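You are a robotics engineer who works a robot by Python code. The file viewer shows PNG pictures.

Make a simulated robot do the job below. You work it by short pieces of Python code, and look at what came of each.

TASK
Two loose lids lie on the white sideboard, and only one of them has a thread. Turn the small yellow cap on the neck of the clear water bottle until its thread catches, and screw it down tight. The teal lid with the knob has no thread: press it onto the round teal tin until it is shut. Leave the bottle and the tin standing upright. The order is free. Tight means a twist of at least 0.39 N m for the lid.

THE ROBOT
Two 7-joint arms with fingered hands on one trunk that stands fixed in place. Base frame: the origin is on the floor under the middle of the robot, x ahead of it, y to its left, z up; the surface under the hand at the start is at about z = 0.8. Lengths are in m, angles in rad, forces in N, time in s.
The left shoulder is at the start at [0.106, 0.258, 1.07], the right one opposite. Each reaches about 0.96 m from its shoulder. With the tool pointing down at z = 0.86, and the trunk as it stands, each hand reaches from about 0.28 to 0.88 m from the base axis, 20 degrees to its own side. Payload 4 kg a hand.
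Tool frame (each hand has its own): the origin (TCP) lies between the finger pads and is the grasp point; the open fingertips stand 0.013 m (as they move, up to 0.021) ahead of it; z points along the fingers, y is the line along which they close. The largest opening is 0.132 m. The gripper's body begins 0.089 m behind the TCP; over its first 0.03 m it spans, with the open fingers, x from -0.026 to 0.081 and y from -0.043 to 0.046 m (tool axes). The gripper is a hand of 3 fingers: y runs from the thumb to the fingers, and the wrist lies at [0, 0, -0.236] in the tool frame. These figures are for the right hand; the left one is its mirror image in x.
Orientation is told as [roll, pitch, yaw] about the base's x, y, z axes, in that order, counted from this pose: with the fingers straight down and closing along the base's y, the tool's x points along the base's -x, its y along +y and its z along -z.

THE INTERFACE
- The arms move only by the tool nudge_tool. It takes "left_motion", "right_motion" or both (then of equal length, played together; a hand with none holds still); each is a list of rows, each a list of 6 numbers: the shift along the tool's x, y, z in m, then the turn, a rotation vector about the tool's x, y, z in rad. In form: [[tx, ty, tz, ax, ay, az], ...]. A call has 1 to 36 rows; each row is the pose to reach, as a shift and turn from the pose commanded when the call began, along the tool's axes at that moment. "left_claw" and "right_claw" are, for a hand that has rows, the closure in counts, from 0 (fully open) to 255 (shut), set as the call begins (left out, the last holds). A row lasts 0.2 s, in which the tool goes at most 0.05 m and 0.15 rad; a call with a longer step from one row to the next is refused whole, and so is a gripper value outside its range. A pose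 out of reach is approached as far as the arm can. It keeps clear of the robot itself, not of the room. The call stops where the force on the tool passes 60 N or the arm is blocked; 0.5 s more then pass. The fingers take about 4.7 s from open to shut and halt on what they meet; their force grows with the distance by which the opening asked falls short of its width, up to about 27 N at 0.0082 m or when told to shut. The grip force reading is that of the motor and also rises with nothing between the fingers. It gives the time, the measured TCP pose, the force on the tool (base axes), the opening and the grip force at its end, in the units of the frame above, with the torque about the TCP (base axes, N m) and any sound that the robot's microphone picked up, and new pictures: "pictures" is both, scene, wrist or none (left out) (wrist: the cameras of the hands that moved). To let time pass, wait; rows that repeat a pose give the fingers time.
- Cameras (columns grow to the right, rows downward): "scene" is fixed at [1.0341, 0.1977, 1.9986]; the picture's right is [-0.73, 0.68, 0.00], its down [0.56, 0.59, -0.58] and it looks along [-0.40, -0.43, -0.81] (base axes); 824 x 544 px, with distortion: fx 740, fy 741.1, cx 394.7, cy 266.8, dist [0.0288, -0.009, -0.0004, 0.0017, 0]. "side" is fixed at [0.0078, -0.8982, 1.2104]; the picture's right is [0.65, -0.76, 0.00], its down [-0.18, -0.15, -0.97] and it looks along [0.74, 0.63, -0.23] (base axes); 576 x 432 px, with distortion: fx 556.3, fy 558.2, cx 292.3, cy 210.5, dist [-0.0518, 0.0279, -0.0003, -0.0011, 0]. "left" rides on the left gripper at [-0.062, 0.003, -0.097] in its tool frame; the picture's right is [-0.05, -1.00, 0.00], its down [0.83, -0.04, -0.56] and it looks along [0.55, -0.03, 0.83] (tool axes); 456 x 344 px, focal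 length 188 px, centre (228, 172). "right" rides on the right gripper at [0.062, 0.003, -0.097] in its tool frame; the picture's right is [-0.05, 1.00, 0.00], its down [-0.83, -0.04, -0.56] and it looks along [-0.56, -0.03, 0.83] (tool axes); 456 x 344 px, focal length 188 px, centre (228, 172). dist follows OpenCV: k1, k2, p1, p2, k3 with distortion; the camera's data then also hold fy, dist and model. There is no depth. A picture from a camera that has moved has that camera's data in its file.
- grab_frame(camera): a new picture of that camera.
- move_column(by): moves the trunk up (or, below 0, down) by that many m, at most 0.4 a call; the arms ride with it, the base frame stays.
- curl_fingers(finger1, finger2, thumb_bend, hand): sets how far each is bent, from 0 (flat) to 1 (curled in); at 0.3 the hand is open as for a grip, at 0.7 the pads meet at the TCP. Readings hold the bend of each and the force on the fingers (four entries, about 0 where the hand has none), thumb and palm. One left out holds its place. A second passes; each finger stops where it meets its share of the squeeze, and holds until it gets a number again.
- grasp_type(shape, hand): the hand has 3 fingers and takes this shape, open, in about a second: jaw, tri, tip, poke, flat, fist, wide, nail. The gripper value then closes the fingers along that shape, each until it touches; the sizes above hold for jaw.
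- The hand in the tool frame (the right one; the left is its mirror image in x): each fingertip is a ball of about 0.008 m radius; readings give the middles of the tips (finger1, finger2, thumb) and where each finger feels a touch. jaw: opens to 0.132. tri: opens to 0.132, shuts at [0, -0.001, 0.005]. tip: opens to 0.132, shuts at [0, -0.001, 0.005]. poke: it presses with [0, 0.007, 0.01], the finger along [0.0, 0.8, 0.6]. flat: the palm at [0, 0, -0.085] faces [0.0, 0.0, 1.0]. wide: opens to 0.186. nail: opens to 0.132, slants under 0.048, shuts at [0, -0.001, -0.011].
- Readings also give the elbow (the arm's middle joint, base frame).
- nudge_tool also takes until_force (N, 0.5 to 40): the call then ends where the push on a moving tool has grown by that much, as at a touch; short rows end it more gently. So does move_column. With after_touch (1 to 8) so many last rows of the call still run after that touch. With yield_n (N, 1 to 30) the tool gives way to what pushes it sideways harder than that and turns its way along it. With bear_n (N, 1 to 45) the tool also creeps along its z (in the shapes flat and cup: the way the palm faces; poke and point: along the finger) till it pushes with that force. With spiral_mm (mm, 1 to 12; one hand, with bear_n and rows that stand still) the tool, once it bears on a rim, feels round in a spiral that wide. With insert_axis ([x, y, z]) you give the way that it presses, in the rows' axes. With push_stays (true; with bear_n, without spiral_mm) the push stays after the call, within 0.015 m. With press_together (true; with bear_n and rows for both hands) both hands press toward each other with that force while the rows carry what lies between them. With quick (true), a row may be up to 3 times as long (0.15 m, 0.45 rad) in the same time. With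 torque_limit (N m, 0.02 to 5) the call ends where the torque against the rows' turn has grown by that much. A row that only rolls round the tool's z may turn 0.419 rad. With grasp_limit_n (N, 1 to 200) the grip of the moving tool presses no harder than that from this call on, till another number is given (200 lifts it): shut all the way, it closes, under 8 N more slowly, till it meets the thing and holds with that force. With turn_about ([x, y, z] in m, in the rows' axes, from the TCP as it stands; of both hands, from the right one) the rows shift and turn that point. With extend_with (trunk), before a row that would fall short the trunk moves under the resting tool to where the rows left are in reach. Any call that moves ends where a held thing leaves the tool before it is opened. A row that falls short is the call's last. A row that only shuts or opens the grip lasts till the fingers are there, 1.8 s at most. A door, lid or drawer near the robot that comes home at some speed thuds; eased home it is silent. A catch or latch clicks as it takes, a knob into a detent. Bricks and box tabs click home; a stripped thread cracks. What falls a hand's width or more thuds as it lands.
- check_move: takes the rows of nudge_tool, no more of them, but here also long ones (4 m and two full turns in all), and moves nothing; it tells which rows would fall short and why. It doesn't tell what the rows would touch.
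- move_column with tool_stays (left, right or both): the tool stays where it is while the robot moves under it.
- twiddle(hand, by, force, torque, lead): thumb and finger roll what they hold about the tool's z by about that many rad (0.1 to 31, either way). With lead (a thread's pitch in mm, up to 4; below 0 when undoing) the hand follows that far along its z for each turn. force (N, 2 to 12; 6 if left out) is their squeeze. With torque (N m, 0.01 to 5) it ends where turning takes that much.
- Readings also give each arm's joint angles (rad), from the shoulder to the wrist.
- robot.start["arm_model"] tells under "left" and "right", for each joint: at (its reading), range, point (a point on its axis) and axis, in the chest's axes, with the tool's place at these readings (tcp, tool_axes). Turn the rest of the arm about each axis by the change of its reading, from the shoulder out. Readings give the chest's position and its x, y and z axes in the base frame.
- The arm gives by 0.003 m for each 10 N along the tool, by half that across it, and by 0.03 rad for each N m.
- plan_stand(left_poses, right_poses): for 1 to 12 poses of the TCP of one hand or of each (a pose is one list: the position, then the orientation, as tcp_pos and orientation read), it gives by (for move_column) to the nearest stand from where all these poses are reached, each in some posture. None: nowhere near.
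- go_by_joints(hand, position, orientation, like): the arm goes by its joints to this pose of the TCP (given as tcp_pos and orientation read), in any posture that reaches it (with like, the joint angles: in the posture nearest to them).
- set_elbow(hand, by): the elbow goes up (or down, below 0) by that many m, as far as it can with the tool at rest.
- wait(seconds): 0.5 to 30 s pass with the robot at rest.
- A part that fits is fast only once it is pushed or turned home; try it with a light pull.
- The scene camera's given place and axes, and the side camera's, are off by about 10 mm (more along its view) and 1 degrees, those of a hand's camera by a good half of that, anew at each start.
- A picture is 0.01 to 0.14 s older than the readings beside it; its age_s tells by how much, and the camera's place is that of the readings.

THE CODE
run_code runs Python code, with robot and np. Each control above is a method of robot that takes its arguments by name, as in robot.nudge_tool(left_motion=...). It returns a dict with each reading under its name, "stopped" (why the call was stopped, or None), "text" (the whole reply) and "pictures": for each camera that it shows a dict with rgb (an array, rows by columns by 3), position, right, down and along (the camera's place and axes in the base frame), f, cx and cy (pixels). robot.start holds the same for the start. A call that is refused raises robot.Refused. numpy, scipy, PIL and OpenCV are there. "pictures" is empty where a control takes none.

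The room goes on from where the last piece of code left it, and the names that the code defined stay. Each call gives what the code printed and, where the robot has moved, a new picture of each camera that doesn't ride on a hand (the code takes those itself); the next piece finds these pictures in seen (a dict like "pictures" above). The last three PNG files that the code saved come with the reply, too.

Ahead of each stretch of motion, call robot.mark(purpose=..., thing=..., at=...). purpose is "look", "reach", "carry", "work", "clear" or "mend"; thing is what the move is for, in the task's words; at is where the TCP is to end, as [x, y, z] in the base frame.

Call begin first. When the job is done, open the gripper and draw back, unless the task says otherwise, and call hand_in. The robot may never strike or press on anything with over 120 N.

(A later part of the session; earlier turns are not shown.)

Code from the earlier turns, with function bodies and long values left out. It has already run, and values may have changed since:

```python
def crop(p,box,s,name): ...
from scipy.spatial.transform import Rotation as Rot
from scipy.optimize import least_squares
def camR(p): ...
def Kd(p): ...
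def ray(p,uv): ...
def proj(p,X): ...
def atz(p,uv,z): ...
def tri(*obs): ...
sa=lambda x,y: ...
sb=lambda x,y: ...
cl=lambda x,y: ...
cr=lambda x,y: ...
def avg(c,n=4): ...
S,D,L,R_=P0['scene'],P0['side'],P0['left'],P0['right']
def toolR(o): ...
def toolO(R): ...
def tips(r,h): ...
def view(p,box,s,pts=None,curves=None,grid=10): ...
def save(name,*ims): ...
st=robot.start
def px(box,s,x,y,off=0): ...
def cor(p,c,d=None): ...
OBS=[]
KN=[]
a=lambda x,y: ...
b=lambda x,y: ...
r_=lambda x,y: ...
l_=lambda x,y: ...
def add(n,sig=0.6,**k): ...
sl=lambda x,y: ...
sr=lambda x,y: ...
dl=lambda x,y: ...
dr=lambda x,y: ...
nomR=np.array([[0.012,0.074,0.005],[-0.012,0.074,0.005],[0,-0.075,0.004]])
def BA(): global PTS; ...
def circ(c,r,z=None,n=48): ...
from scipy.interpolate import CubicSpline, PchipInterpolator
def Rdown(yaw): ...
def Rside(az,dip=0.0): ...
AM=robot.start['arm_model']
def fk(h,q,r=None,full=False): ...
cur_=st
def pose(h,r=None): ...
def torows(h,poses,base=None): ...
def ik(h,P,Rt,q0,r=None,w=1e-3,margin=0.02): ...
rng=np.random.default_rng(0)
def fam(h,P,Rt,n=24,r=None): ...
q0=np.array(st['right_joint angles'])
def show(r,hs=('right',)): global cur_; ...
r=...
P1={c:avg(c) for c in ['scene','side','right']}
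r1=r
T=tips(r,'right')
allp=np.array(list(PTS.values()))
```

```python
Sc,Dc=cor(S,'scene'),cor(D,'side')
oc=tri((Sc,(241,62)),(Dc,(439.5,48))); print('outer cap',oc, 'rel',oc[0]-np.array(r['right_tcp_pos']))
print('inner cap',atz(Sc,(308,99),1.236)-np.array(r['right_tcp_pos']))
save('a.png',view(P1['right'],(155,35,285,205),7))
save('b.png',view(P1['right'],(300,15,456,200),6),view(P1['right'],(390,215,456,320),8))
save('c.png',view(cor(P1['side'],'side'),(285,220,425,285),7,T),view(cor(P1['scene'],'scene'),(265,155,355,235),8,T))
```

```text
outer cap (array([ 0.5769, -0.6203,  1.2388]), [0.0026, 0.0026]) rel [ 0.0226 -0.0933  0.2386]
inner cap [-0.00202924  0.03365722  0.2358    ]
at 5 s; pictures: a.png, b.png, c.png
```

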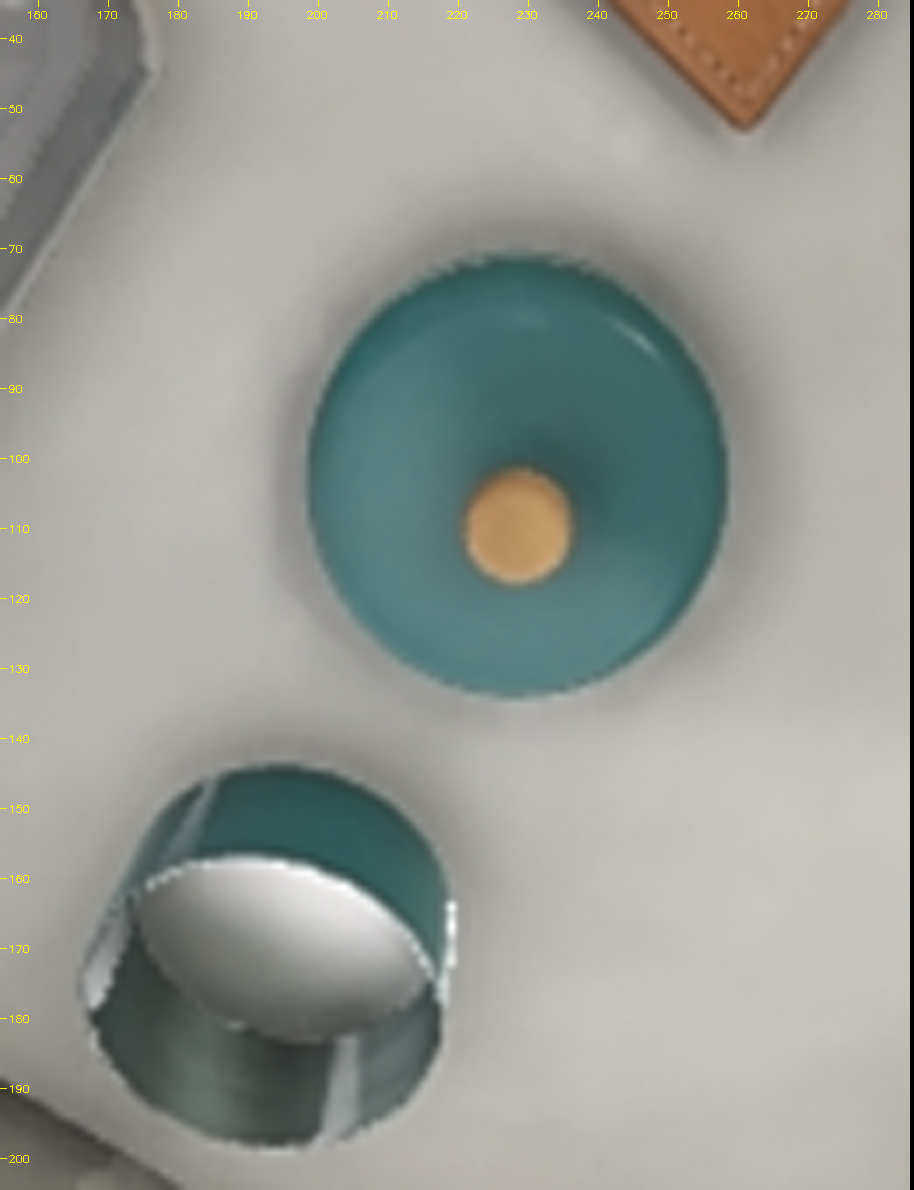

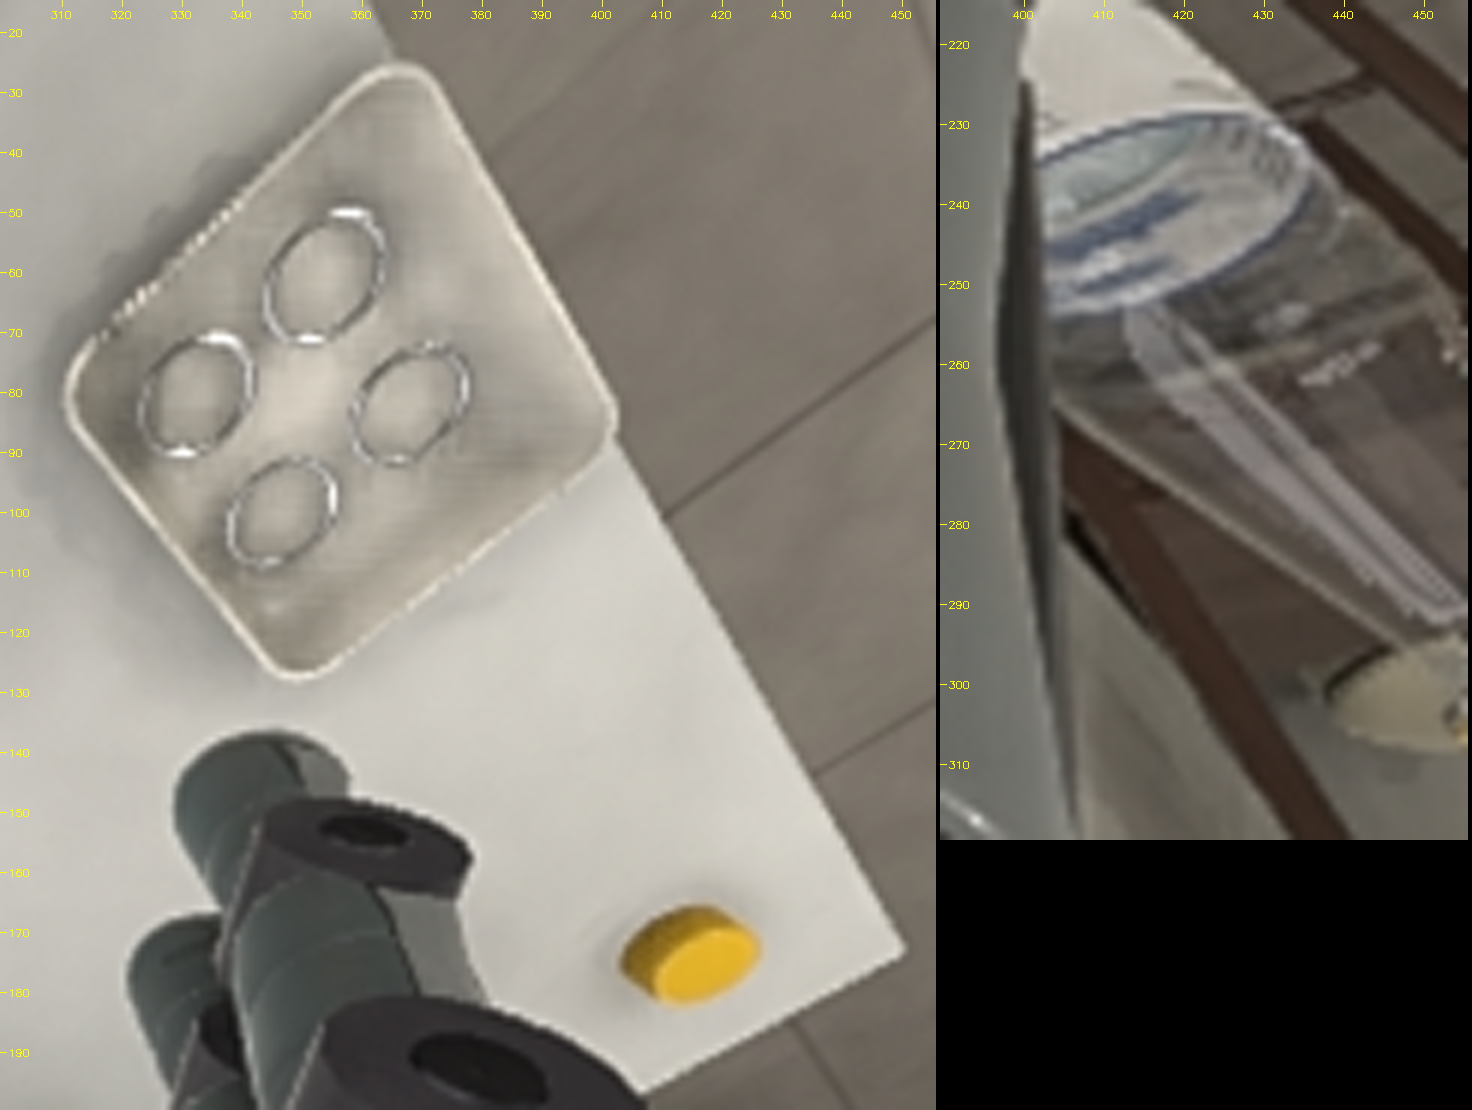

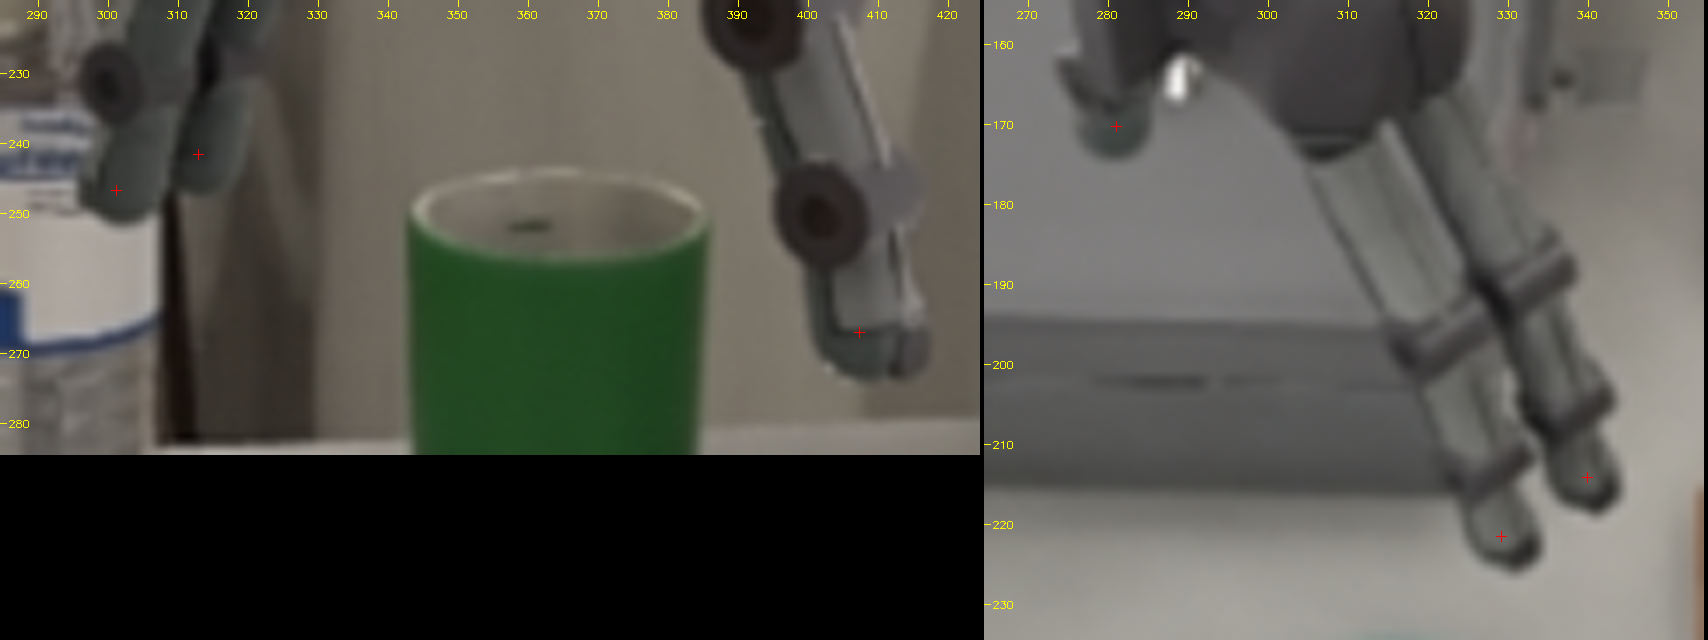

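```python
a1=lambda x,y:px((155,35),7,x,y); b1=lambda x,y:px((300,15),6,x,y)
for n,uv in dict(w2=a1(745,137),knob=a1(518,526),tin=a1(267,1003),r1=b1(410,403),r2=b1(283,512),r3=b1(197,395),r4=b1(324,276),cap=b1(705,964),c1=b1(907,950)).items(): OBS.append(('right',P1['right'],n,uv,0.7))
OBS.append(('right',P1['right'],'c2',px((0,0),3,846,791),1.)); add('c2',scene=(159,454),side=sb(905,440),right=px((0,0),3,766,749),sig=1.)
TR1=np.array(r1['right_tcp_pos'])+nomR@toolR(r1['right_orientation']).T
for X,uv in zip(TR1,[(122,187),(200,158),(862,334)]): KN.append(('side',D,X,px((285,220),7,*uv),0.8))
for X,uv in zip(TR1,[(1585,477),(1503,537),(1115,122)]): KN.append(('scene',S,X,px((265,155),8,*uv,984),0.8))
BA()
Sc,Dc=cor(S,'scene'),cor(D,'side'); Rc=cor(P1['right'],'right')
e1=atz(Rc,px((0,0),3,0,308),.802);e2=atz(Rc,px((0,0),3,846,791),.802); print(e1,e2)
dw=(e2-e1)/np.linalg.norm(e2-e1); nw=np.array([dw[1],-dw[0],0]); print(nw,'tin to back edge',(e2-PTS['tin'])@nw)
# wall/floor line in the scene picture
print('wall at floor',[(atz(Sc,uv,0)-e2)@nw for uv in [(215,543)]])
def wallclear(q):
    P,Rt,pp=fk('right',q,full=True); q2=np.array(q,float);q2[5]+=.01
    ax=Rot.from_matrix(fk('right',q2)[1]@Rt.T).as_rotvec(); ax/=np.linalg.norm(ax)
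    if ax[1]>0: ax=-ax
    c=ax@nw; return ax.round(2),round((e2-pp[5])@nw-(0.092*c+0.035*np.sqrt(1-c*c)),4)
print(wallclear(r['right_joint angles']))
for like in [[1.7,1.0,-1.2,.85,-1.9,1.7,1.3],[2.11,1.07,-1.9,.85,-1.41,1.57,1.34],[2.35,1.0,-2.4,.87,-1.1,1.45,1.3]]:
    q,e=ik('right',np.array([.663,-.595,.88]),Rdown(0),np.array(like)); print(q.round(2),wallclear(q))
```

```text
scene [-0.0023 -0.0011  0.0036  0.0153 -0.0083 -0.0036]
side [-0.001  -0.0032  0.0033  0.0074  0.0018 -0.0114]
left [-0.0023 -0.0023  0.0045 -0.0053 -0.0035 -0.003 ]
right [ 0.0014 -0.0033 -0.01   -0.0002  0.0049 -0.0017]
c1 [ 0.7116 -0.1063  0.7992] [0.0017 0.0016 0.0017]
c2 [ 1.0045 -0.4021  0.7989] [0.002  0.0017 0.0022]
cap [ 0.7046 -0.1833  0.8122] [0.0015 0.0014 0.0015]
knob [ 0.556 -0.529  0.84 ] [0.0009 0.0008 0.0011]
mug [ 0.8376 -0.3602  0.8964] [0.0015 0.0013 0.0017]
neck [ 0.7642 -0.2421  1.0125] [0.0014 0.0014 0.0016]
pink [ 0.3376 -0.5933  0.8204] [0.0013 0.0017 0.0027]
r1 [ 0.537  -0.3264  0.8055] [0.001  0.001  0.0012]
r2 [ 0.5606 -0.3498  0.8055] [0.001  0.0009 0.0012]
r3 [ 0.5325 -0.3781  0.8048] [0.001  0.001  0.0015]
r4 [ 0.509  -0.3548  0.804 ] [0.001  0.001  0.0015]
tin [ 0.6629 -0.5954  0.8492] [0.0013 0.001  0.0014]
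w1 [ 0.4421 -0.4374  0.8089] [0.001  0.001  0.0011]
w2 [ 0.4933 -0.4817  0.809 ] [0.001  0.0009 0.0012]
w3 [ 0.4318 -0.5519  0.8074] [0.0012 0.0015 0.0024]
w4 [ 0.3819 -0.5074  0.8087] [0.0012 0.0014 0.0024]
rms 0.47
[ 0.53480361 -0.88590945  0.802     ] [ 1.00318621 -0.40366412  0.802     ]
[ 0.71734204 -0.69672117  0.        ] tin to back edge 0.11047610711292696
wall at floor [np.float64(0.06897589377674418)]
(array([ 0.07, -1.  ,  0.  ]), np.float64(0.1473))
[ 1.73  1.06 -1.15  0.86 -1.82  1.75  1.33] (array([-0.24, -0.97, -0.  ]), np.float64(0.034))
[ 2.12  1.07 -1.9   0.86 -1.41  1.58  1.34] (array([-0.23, -0.97, -0.  ]), np.float64(0.0336))
[ 2.37  1.   -2.4   0.87 -1.11  1.45  1.3 ] (array([-0.26, -0.96, -0.  ]), np.float64(0.0356))
at 5 s; pictures: none, as the robot has not moved
```

```python
def ease(n):
    s=np.arange(1,n+1)/n; return 0.5-0.5*np.cos(np.pi*s)
def line(h,P,Rt,n,base=None):
    p0,Rb=base or pose(h); rv=Rot.from_matrix(Rb.T@Rt).as_rotvec()
    return [(p0+(np.array(P)-p0)*s,Rb@Rot.from_rotvec(rv*s).as_matrix()) for s in ease(n)]
rows=torows('right',line('right',[.556,-.531,.860],Rdown(0),15))
print(robot.check_move(right_motion=rows)['text'])
r=robot.nudge_tool(right_motion=rows,right_claw=185); show(r)
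P2={c:avg(c) for c in ['scene','side','right']}; r2=r
T=tips(r,'right'); k=PTS['knob']; t=PTS['tin']
cur=[circ(k,.0445,.8),circ(k,.011,n=24),circ(t,.042),circ(k,.005,.826,n=10)]
save('a.png',view(cor(P2['right'],'right'),(100,60,360,320),4,np.vstack([T,k]),cur,grid=20))
save('b.png',view(cor(P2['side'],'side'),(300,290,480,425),7,np.vstack([T,k]),cur))
```

```text
every row is in reach
right fingertips at the last pose, as now bent (base frame): [[0.546, -0.458, 0.855], [0.57, -0.458, 0.855], [0.558, -0.607, 0.856]]
t 8.0 stopped None
  right tcp_pos [0.5575, -0.5322, 0.8581]
  right orientation [0.006, 0.0, -0.003]
  right ft_force [0.4, 0.5, -0.4]
  right moment [-0.01, 0.01, 0.0]
  right gripper_width 0.0356
  right grip_force 0.1
  right bend [0.59, 0.59, 0.59]
  right finger forces [0.1, 0.1, 0.0, 0.0, 0.1, 0.1]
  right fingertips [[0.0113, 0.0265, 0.0047], [-0.0125, 0.0259, 0.0053], [-0.0007, -0.0265, 0.004]]
  right joint angles [2.0, 1.433, -1.646, 1.503, -1.553, 1.623, 1.641]
  right elbow [0.1836, -0.5924, 1.0779]
  * right joints allow a turn about the tool's z of [1.222, -4.538]
  chest [0.0732, -0.003, 1.0808]
at 8 s; pictures: scene, side, a.png, b.png
```

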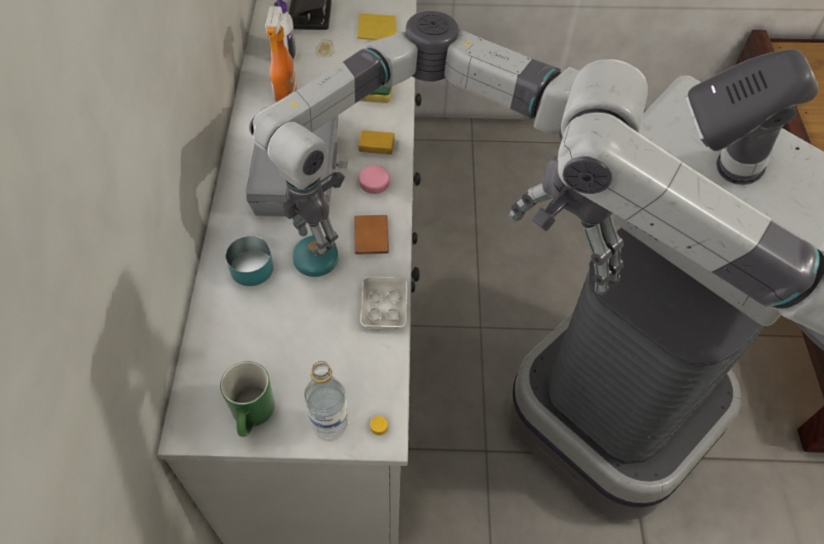

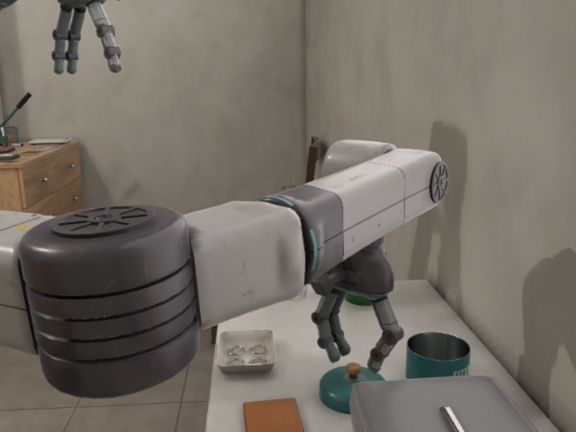

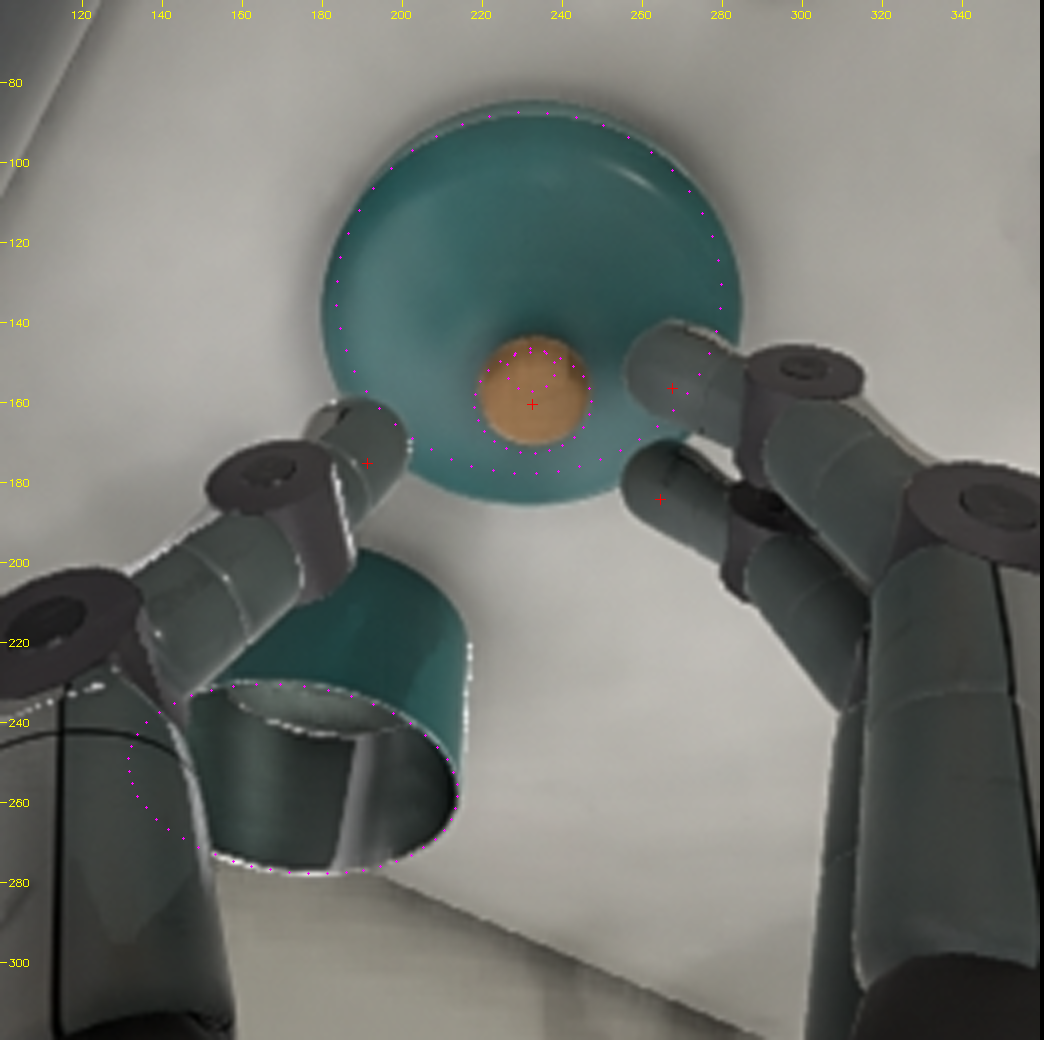

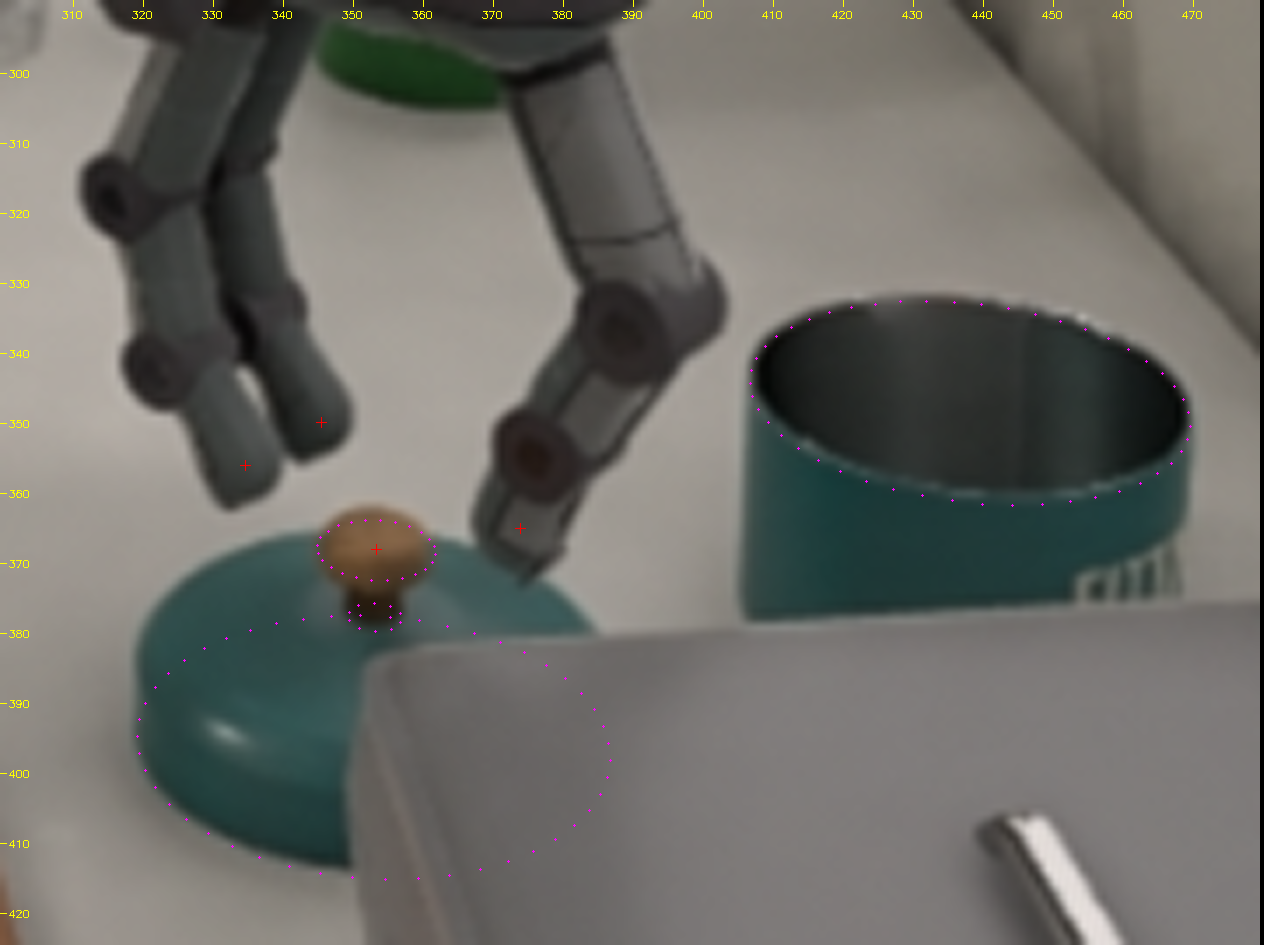

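```python
def apply(base,row): return base[0]+base[1]@np.array(row[:3]),base[1]@Rot.from_rotvec(row[3:]).as_matrix()
CMD={'left':pose('left',st),'right':apply((np.array([.5556,-.5285,1.0]),Rdown(0)),rows[-1])}
print(CMD['right'][0],toolO(CMD['right'][1]))
a2=lambda x,y:px((100,60),4,x,y)
OBS.append(('right',P2['right'],'knob',a2(535,390),0.8)); OBS.append(('right',P2['right'],'tin',tuple(proj(cor(P2['right'],'right'),PTS['tin'])[0]+[0.3,0]),1.))
nom2=np.array([[.012,.026,.005],[-.012,.026,.005],[0,-.027,.004]]);TR2=np.array(r2['right_tcp_pos'])+nom2@toolR(r2['right_orientation']).T
for X,uv in zip(TR2,[(672,370),(663,484),(365,443)]): KN.append(('right',P2['right'],X,a2(*uv),1.))
import io,contextlib
with contextlib.redirect_stdout(io.StringIO()) as f: BA()
print('\n'.join(l for l in f.getvalue().split('\n') if l.split(' ')[0] in('right','knob','tin','cap','neck','rms','big')))
def go(right=None,left=None,**kw):
    a={}
    if right is not None: a['right_motion']=torows('right',right,CMD['right'])
    if left is not None: a['left_motion']=torows('left',left,CMD['left'])
    r=robot.nudge_tool(**a,**kw)
    hs=[k[:-7] for k in a]
    for h in hs:
        CMD[h]=apply(CMD[h],a[h+'_motion'][-1])
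    show(r,hs); return r
def chk(right=None,left=None):
    a={}
    if right is not None: a['right_motion']=torows('right',right,CMD['right'])
    if left is not None: a['left_motion']=torows('left',left,CMD['left'])
    print(robot.check_move(**a)['text'])
k=PTS['knob']; G=np.array([k[0],k[1]-.002,k[2]+.0035])
r=go(right=line('right',G,Rdown(0),3,CMD['right']))
r=go(right=[CMD['right']],right_claw=255)
P3={c:avg(c) for c in ['side','right']}; r3=r; T=tips(r,'right')
cur=[circ(k,.0445,.8),circ(k,.011,n=24)]
save('a.png',view(cor(P3['right'],'right'),(130,70,330,240),4,np.vstack([T,k]),cur,grid=20),view(cor(P3['side'],'side'),(300,320,420,425),7,np.vstack([T,k]),cur))
```

```text
[ 0.55772859 -0.53207599  0.8597944 ] [ 0.00299401 -0.00300598  0.001991  ]
right [ 0.0008 -0.0008 -0.0103 -0.0049  0.0035 -0.001 ]
cap [ 0.7048 -0.183   0.8126] [0.0014 0.0013 0.0014]
knob [ 0.556  -0.5289  0.8399] [0.0008 0.0005 0.0011]
neck [ 0.7643 -0.2419  1.0126] [0.0014 0.0014 0.0016]
tin [ 0.6635 -0.5953  0.8499] [0.0012 0.0008 0.0012]
rms 0.56
big right [ 0.3965     -0.40079015  1.13754801] [-1.  -2.7]
t 9.1 stopped None
  right tcp_pos [0.5557, -0.5308, 0.8433]
  right orientation [0.006, 0.0, -0.003]
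  right ft_force [0.0, -0.2, -0.9]
  right moment [0.0, -0.01, 0.01]
  right gripper_width 0.0356
  right grip_force 0.1
  right bend [0.59, 0.59, 0.59]
  right finger forces [0.0, 0.0, 0.0, 0.0, 0.0, 0.0]
  right fingertips [[0.0113, 0.0265, 0.0047], [-0.0125, 0.0259, 0.0053], [-0.0007, -0.0265, 0.004]]
  right joint angles [1.97, 1.44, -1.655, 1.517, -1.555, 1.587, 1.646]
  right elbow [0.1811, -0.5906, 1.078]
  * right joints allow a turn about the tool's z of [1.222, -4.538]
  chest [0.0732, -0.003, 1.0808]
t 10.8 stopped None
  right tcp_pos [0.5559, -0.5307, 0.8433]
  right orientation [0.006, 0.0, -0.003]
  right ft_force [0.1, 0.1, -0.7]
  right moment [-0.05, -0.02, 0.0]
  right gripper_width 0.0113
  right grip_force 18.6
  right bend [0.68, 0.66, 0.66]
  right finger forces [6.9, 10.1, 0.1, 0.0, 16.1, 0.0]
  right fingertips [[0.0119, 0.0107, 0.0048], [-0.0126, 0.0151, 0.0059], [0.0003, -0.0136, 0.0036]]
  right joint angles [1.97, 1.44, -1.655, 1.517, -1.555, 1.587, 1.646]
  right elbow [0.1811, -0.5906, 1.078]
  * left_mean force [-0.15, 0.04, -0.15]
  * right_mean force [-0.07, 0.11, 0.09]
  * right_touch [[0.0069, 0.0082, 0.0056], [-0.0083, 0.0099, 0.0052], [-0.0003, -0.0094, 0.005]]
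  * right joints allow a turn about the tool's z of [1.222, -4.538]
  chest [0.0732, -0.003, 1.0808]
at 11 s; pictures: scene, side, a.png
```

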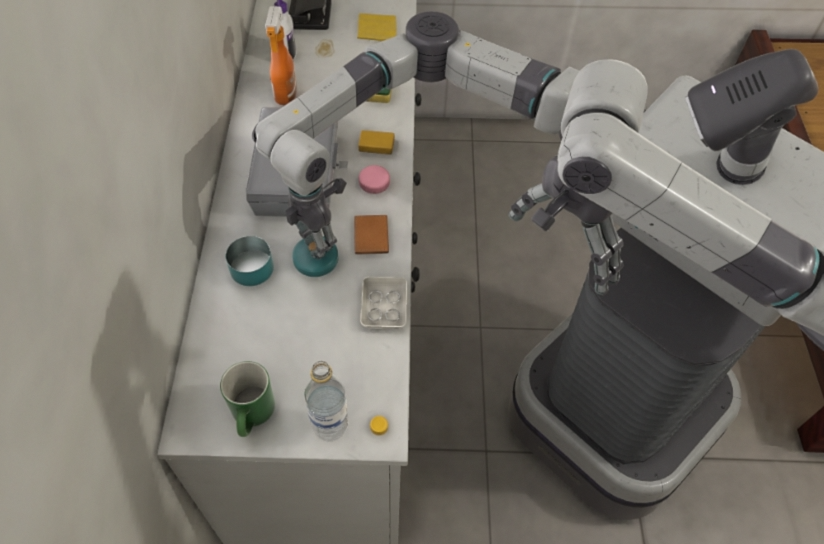

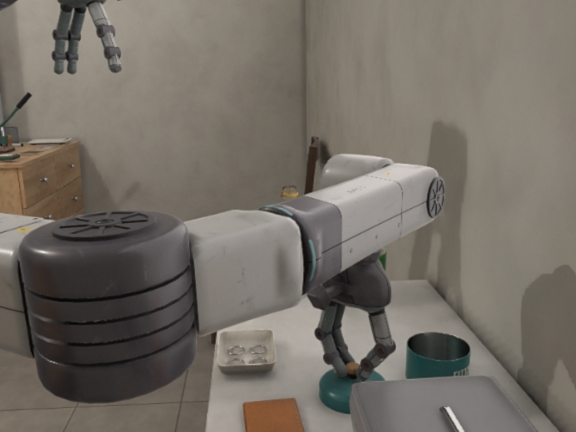

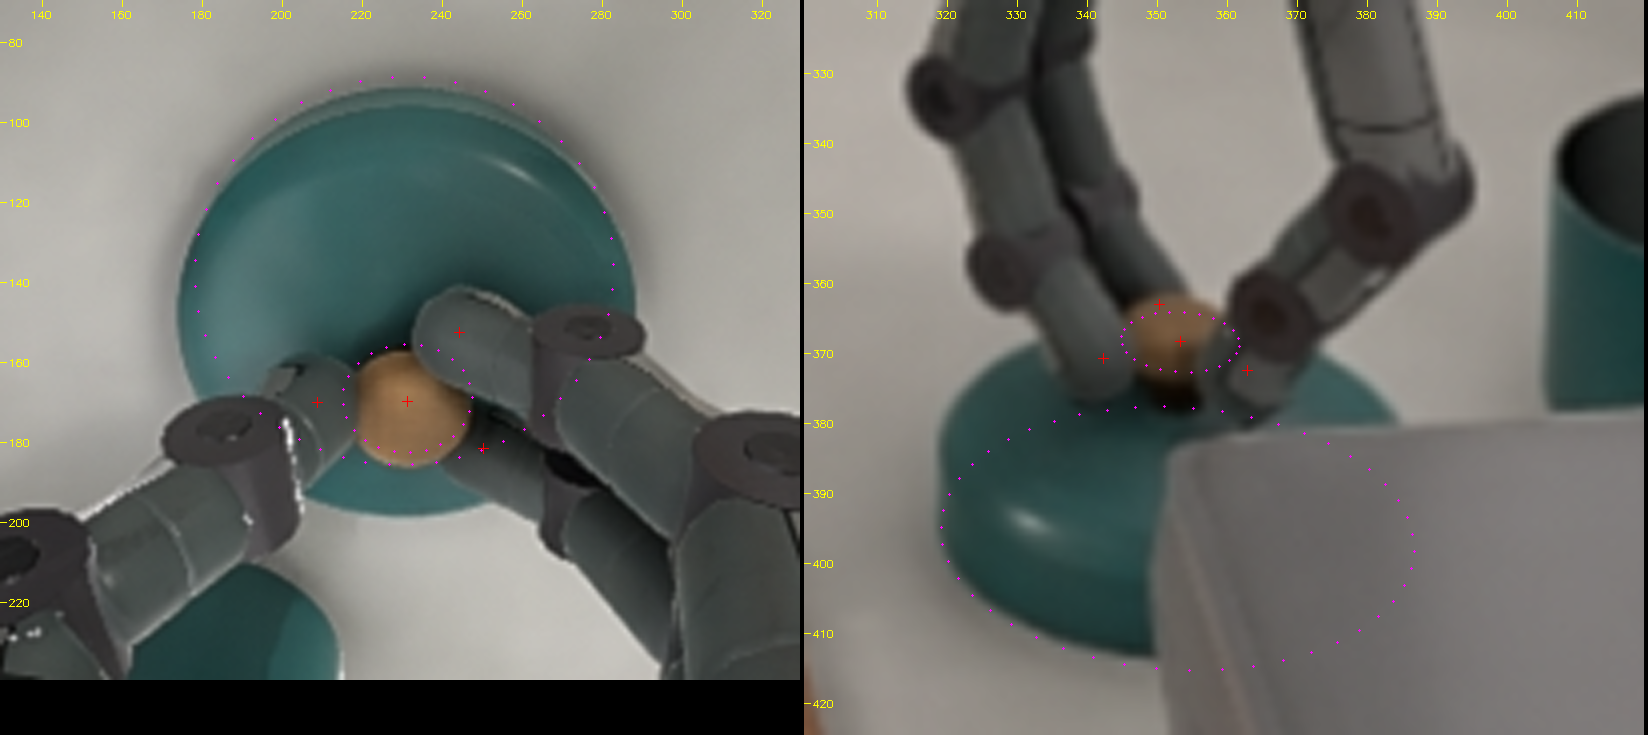

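```python
def curve(pts,n):
    pts=np.array(pts,float); d=np.r_[0,np.cumsum(np.linalg.norm(np.diff(pts,axis=0),axis=1))]
    return PchipInterpolator(d/d[-1],pts)(ease(n))
t=PTS['tin']; H=np.array([t[0]-.001,t[1]-.002,G[2]+.057]); d=H-G
path=curve([G,G+[.08*d[0],.08*d[1],.04],G+[.35*d[0],.35*d[1],.068],G+[.8*d[0],.8*d[1],.068],H],10)
robot.mark(purpose='carry',thing='teal lid with the knob',at=[float(H[0]),float(H[1]),float(G[2]+.048)])
r=go(right=[(p,Rdown(0)) for p in path])
P4={c:avg(c) for c in ['scene','side','right']}; r4=r; T=tips(r,'right')
kk=k+np.array(r['right_tcp_pos'])-np.array(r3['right_tcp_pos'])+[.001,0,0]
cur=[circ(kk,.0445,kk[2]-.038),circ(kk,.011,n=24),circ(t,.0415),circ(t,.0415,.802)]
save('a.png',view(cor(P4['right'],'right'),(130,50,330,240),4,np.vstack([T,kk]),cur,grid=20),view(P3['right'],(130,50,330,240),4,grid=20))
save('b.png',view(cor(P4['side'],'side'),(385,275,495,390),8,kk,cur),view(cor(P4['scene'],'scene'),(210,205,295,295),10,kk,cur))
```

```text
t 13.3 stopped None
  right tcp_pos [0.6644, -0.5958, 0.9002]
  right orientation [-0.003, 0.003, 0.001]
  right ft_force [0.1, -0.5, -0.1]
  right moment [0.06, 0.0, 0.02]
  right gripper_width 0.0114
  right grip_force 18.5
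  right bend [0.68, 0.66, 0.66]
  right finger forces [6.9, 10.0, 0.0, 0.0, 15.9, 0.0]
  right fingertips [[0.0119, 0.0107, 0.0048], [-0.0126, 0.0151, 0.0059], [0.0003, -0.0136, 0.0036]]
  right joint angles [2.049, 1.087, -1.66, 0.867, -1.557, 1.676, 1.347]
  right elbow [0.2888, -0.5443, 1.1028]
  * right_touch [[0.0063, 0.0073, 0.0054], [-0.008, 0.01, 0.0046], [0.0, -0.0092, 0.0047]]
  * right joints allow a turn about the tool's z of [1.571, -4.189]
  chest [0.072, -0.0016, 1.0798]
at 13 s; pictures: scene, side, a.png, b.png
```

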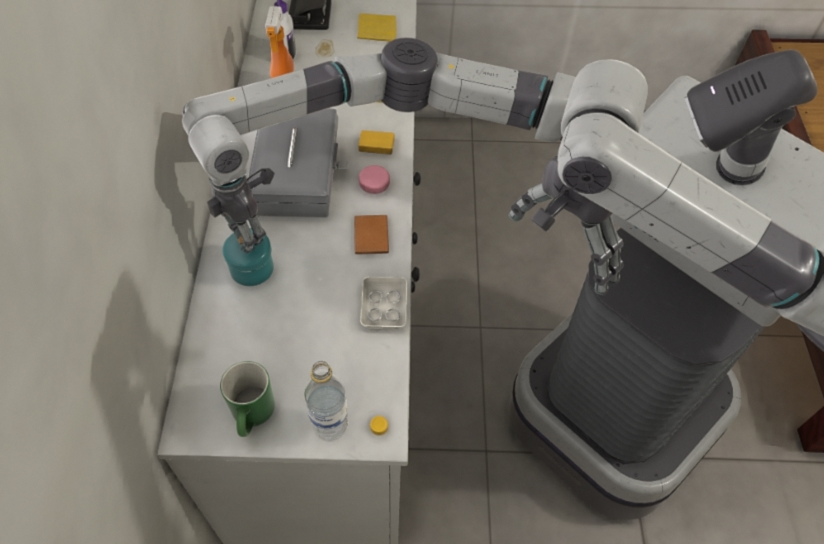

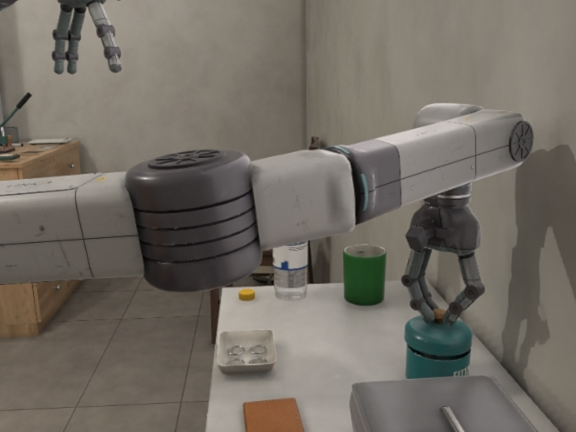

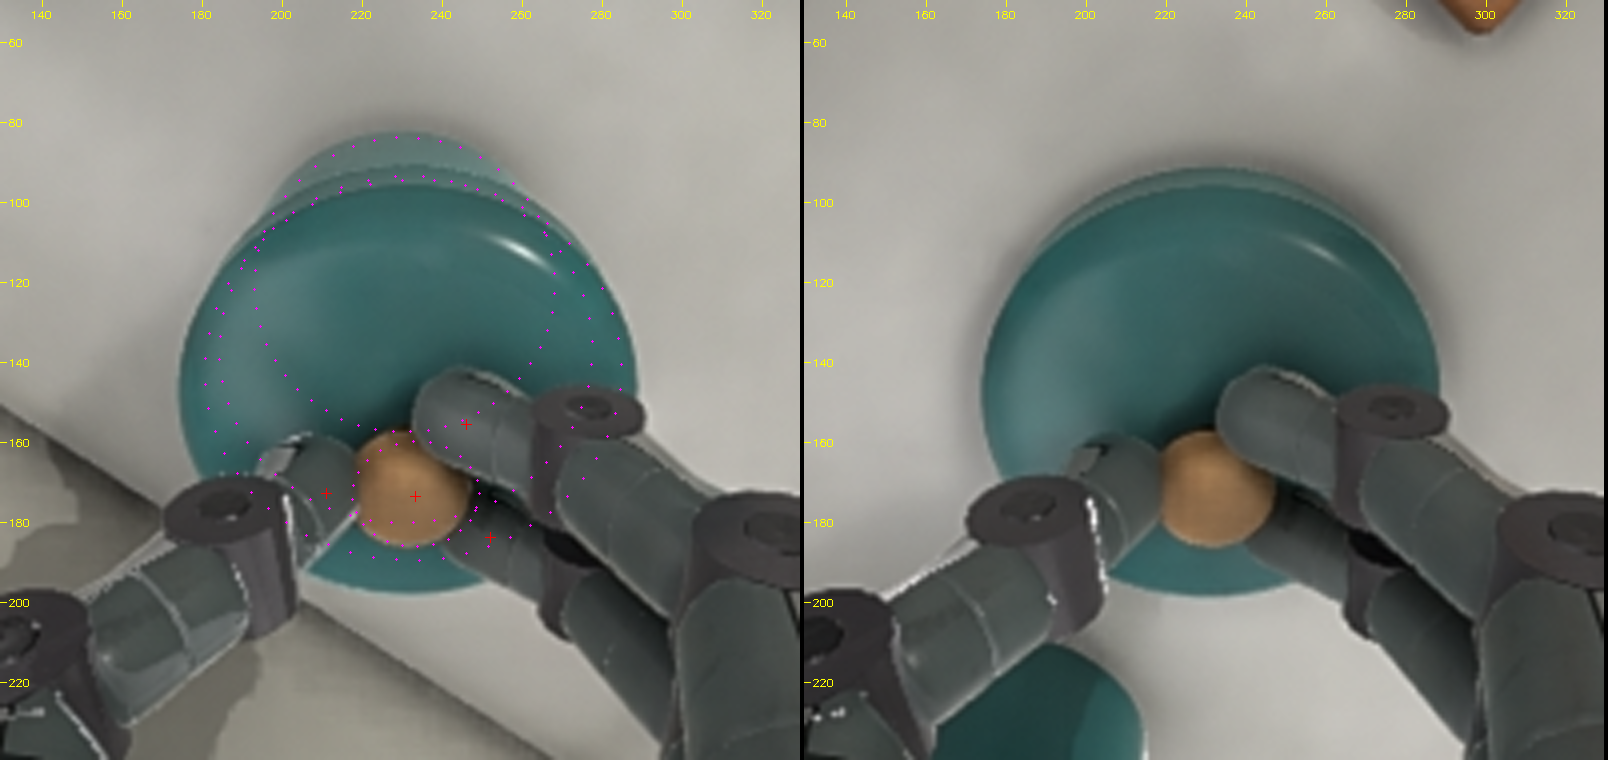

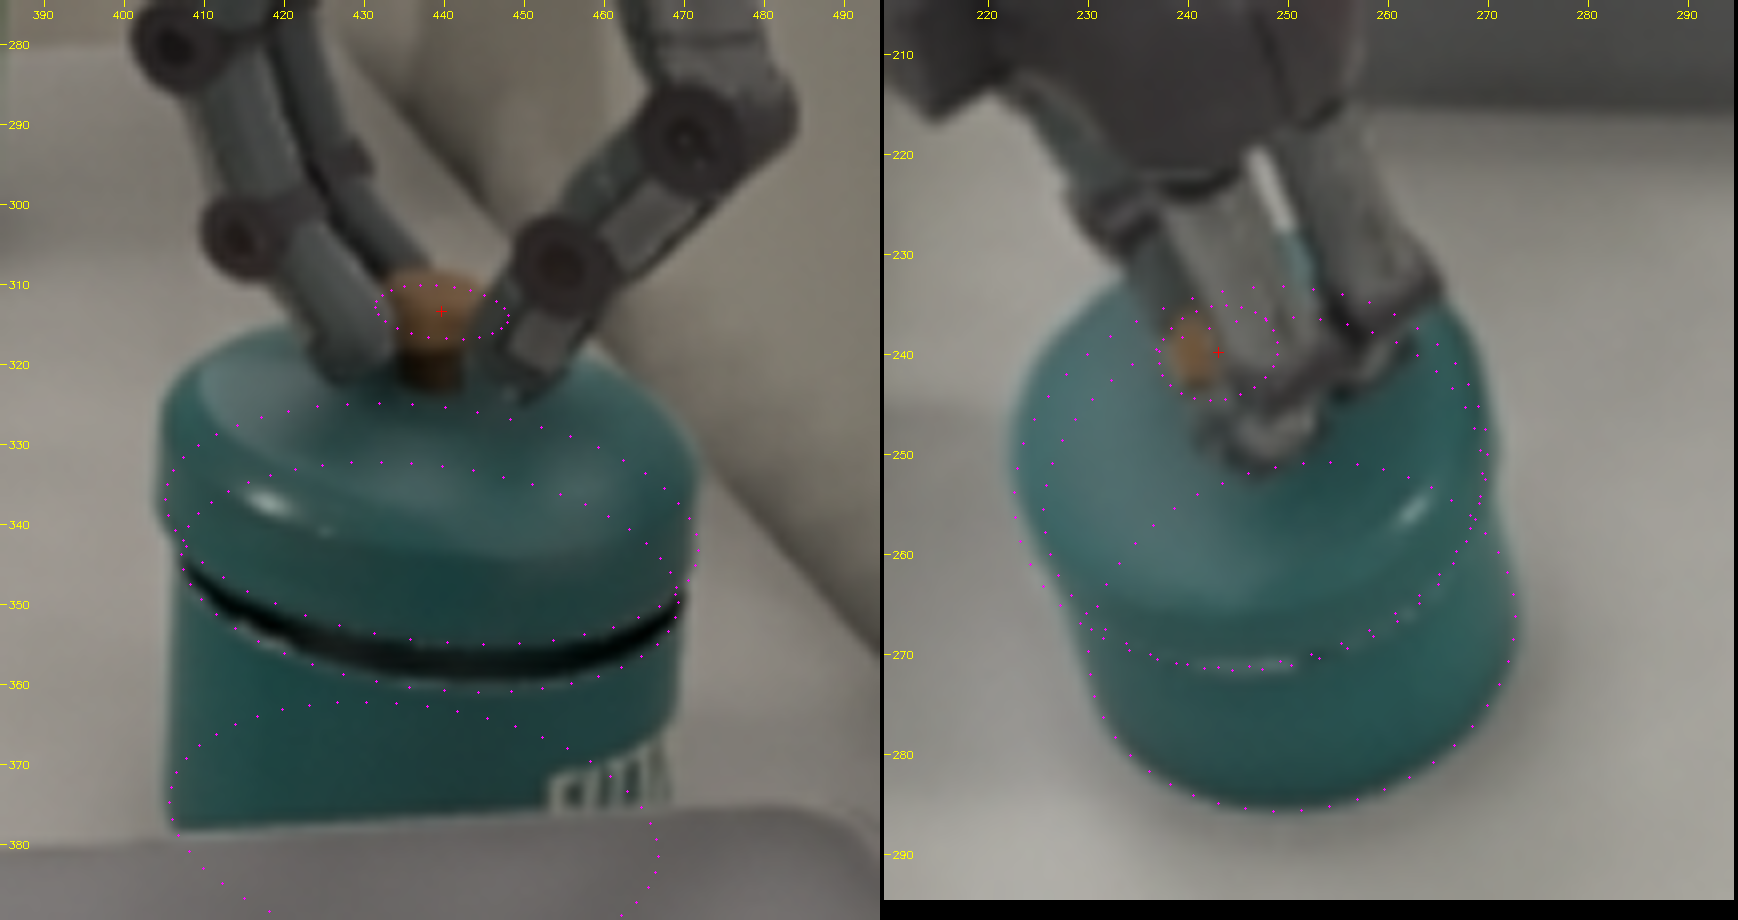

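```python
P=CMD['right'][0]+[-.0013,-.0011,0]
robot.mark(purpose='work',thing='teal lid onto the round teal tin',at=[float(P[0]),float(P[1]),0.878])
poses=[(np.r_[P[:2],z],Rdown(0)) for z in [.897,.894,.892,.890,.888,.886,.884,.882,.880,.878,.876]]
r=go(right=poses,until_force=4); print(r['text'][:200])
P5={c:avg(c) for c in ['scene','side','right']}; r5=r; T=tips(r,'right')
cur=[circ(t,.0415),circ(t,.0415,.802)]
save('a.png',view(cor(P5['right'],'right'),(130,50,330,240),4,None,cur,grid=20),view(P3['right'],(130,50,330,240),4,grid=20))
save('b.png',view(cor(P5['side'],'side'),(385,275,495,390),8,None,cur),view(cor(P5['scene'],'scene'),(210,205,295,295),10,None,cur))
```

```text
t 16.2 stopped stopped in row 11 (right hand): the force on the tool changed by as much as was asked; the commanded pose now lies on the row's line, as far along as the tool got
  right tcp_pos [0.6611, -0.5991, 0.8797]
  right orientation [-0.003, 0.001, 0.001]
  right ft_force [0.7, -1.3, 1.7]
  right moment [-0.01, -0.05, 0.03]
  right gripper_width 0.0119
  right grip_force 24.2
  right bend [0.69, 0.66, 0.66]
  right finger forces [9.4, 14.4, 0.1, 0.1, 22.7, 0.0]
  right fingertips [[0.0119, 0.0107, 0.0048], [-0.0115, 0.0139, 0.0052], [0.0001, -0.0145, 0.0032]]
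  right joint angles [2.011, 1.105, -1.658, 0.888, -1.552, 1.639, 1.353]
  right elbow [0.2861, -0.5452, 1.0912]
  * right_touch [[0.0071, 0.008, 0.0048], [-0.0087, 0.0104, 0.005], [0.0008, -0.0093, 0.0046]]
  * right joints allow a turn about the tool's z of [1.571, -4.189]
  * stopped in row 11 (right hand) the force on the tool changed by as much as was asked; the commanded pose now lies on the row's line, as far along as the tool got
  chest [0.0719, -0.0015, 1.0798]
time: 16.2
left_tcp_pos: [0.4861, -0.0675, 1.2304]
left_orientation: [0.002, 0.002, 0.002]
left_ft_force: [0.0, 0.0, 0.4]
left_moment: [-0.02, 0.0, -0.01]
left_gripper_width: 0.1317
left_grip_force: 0
at 16 s; pictures: scene, side, a.png, b.png
```

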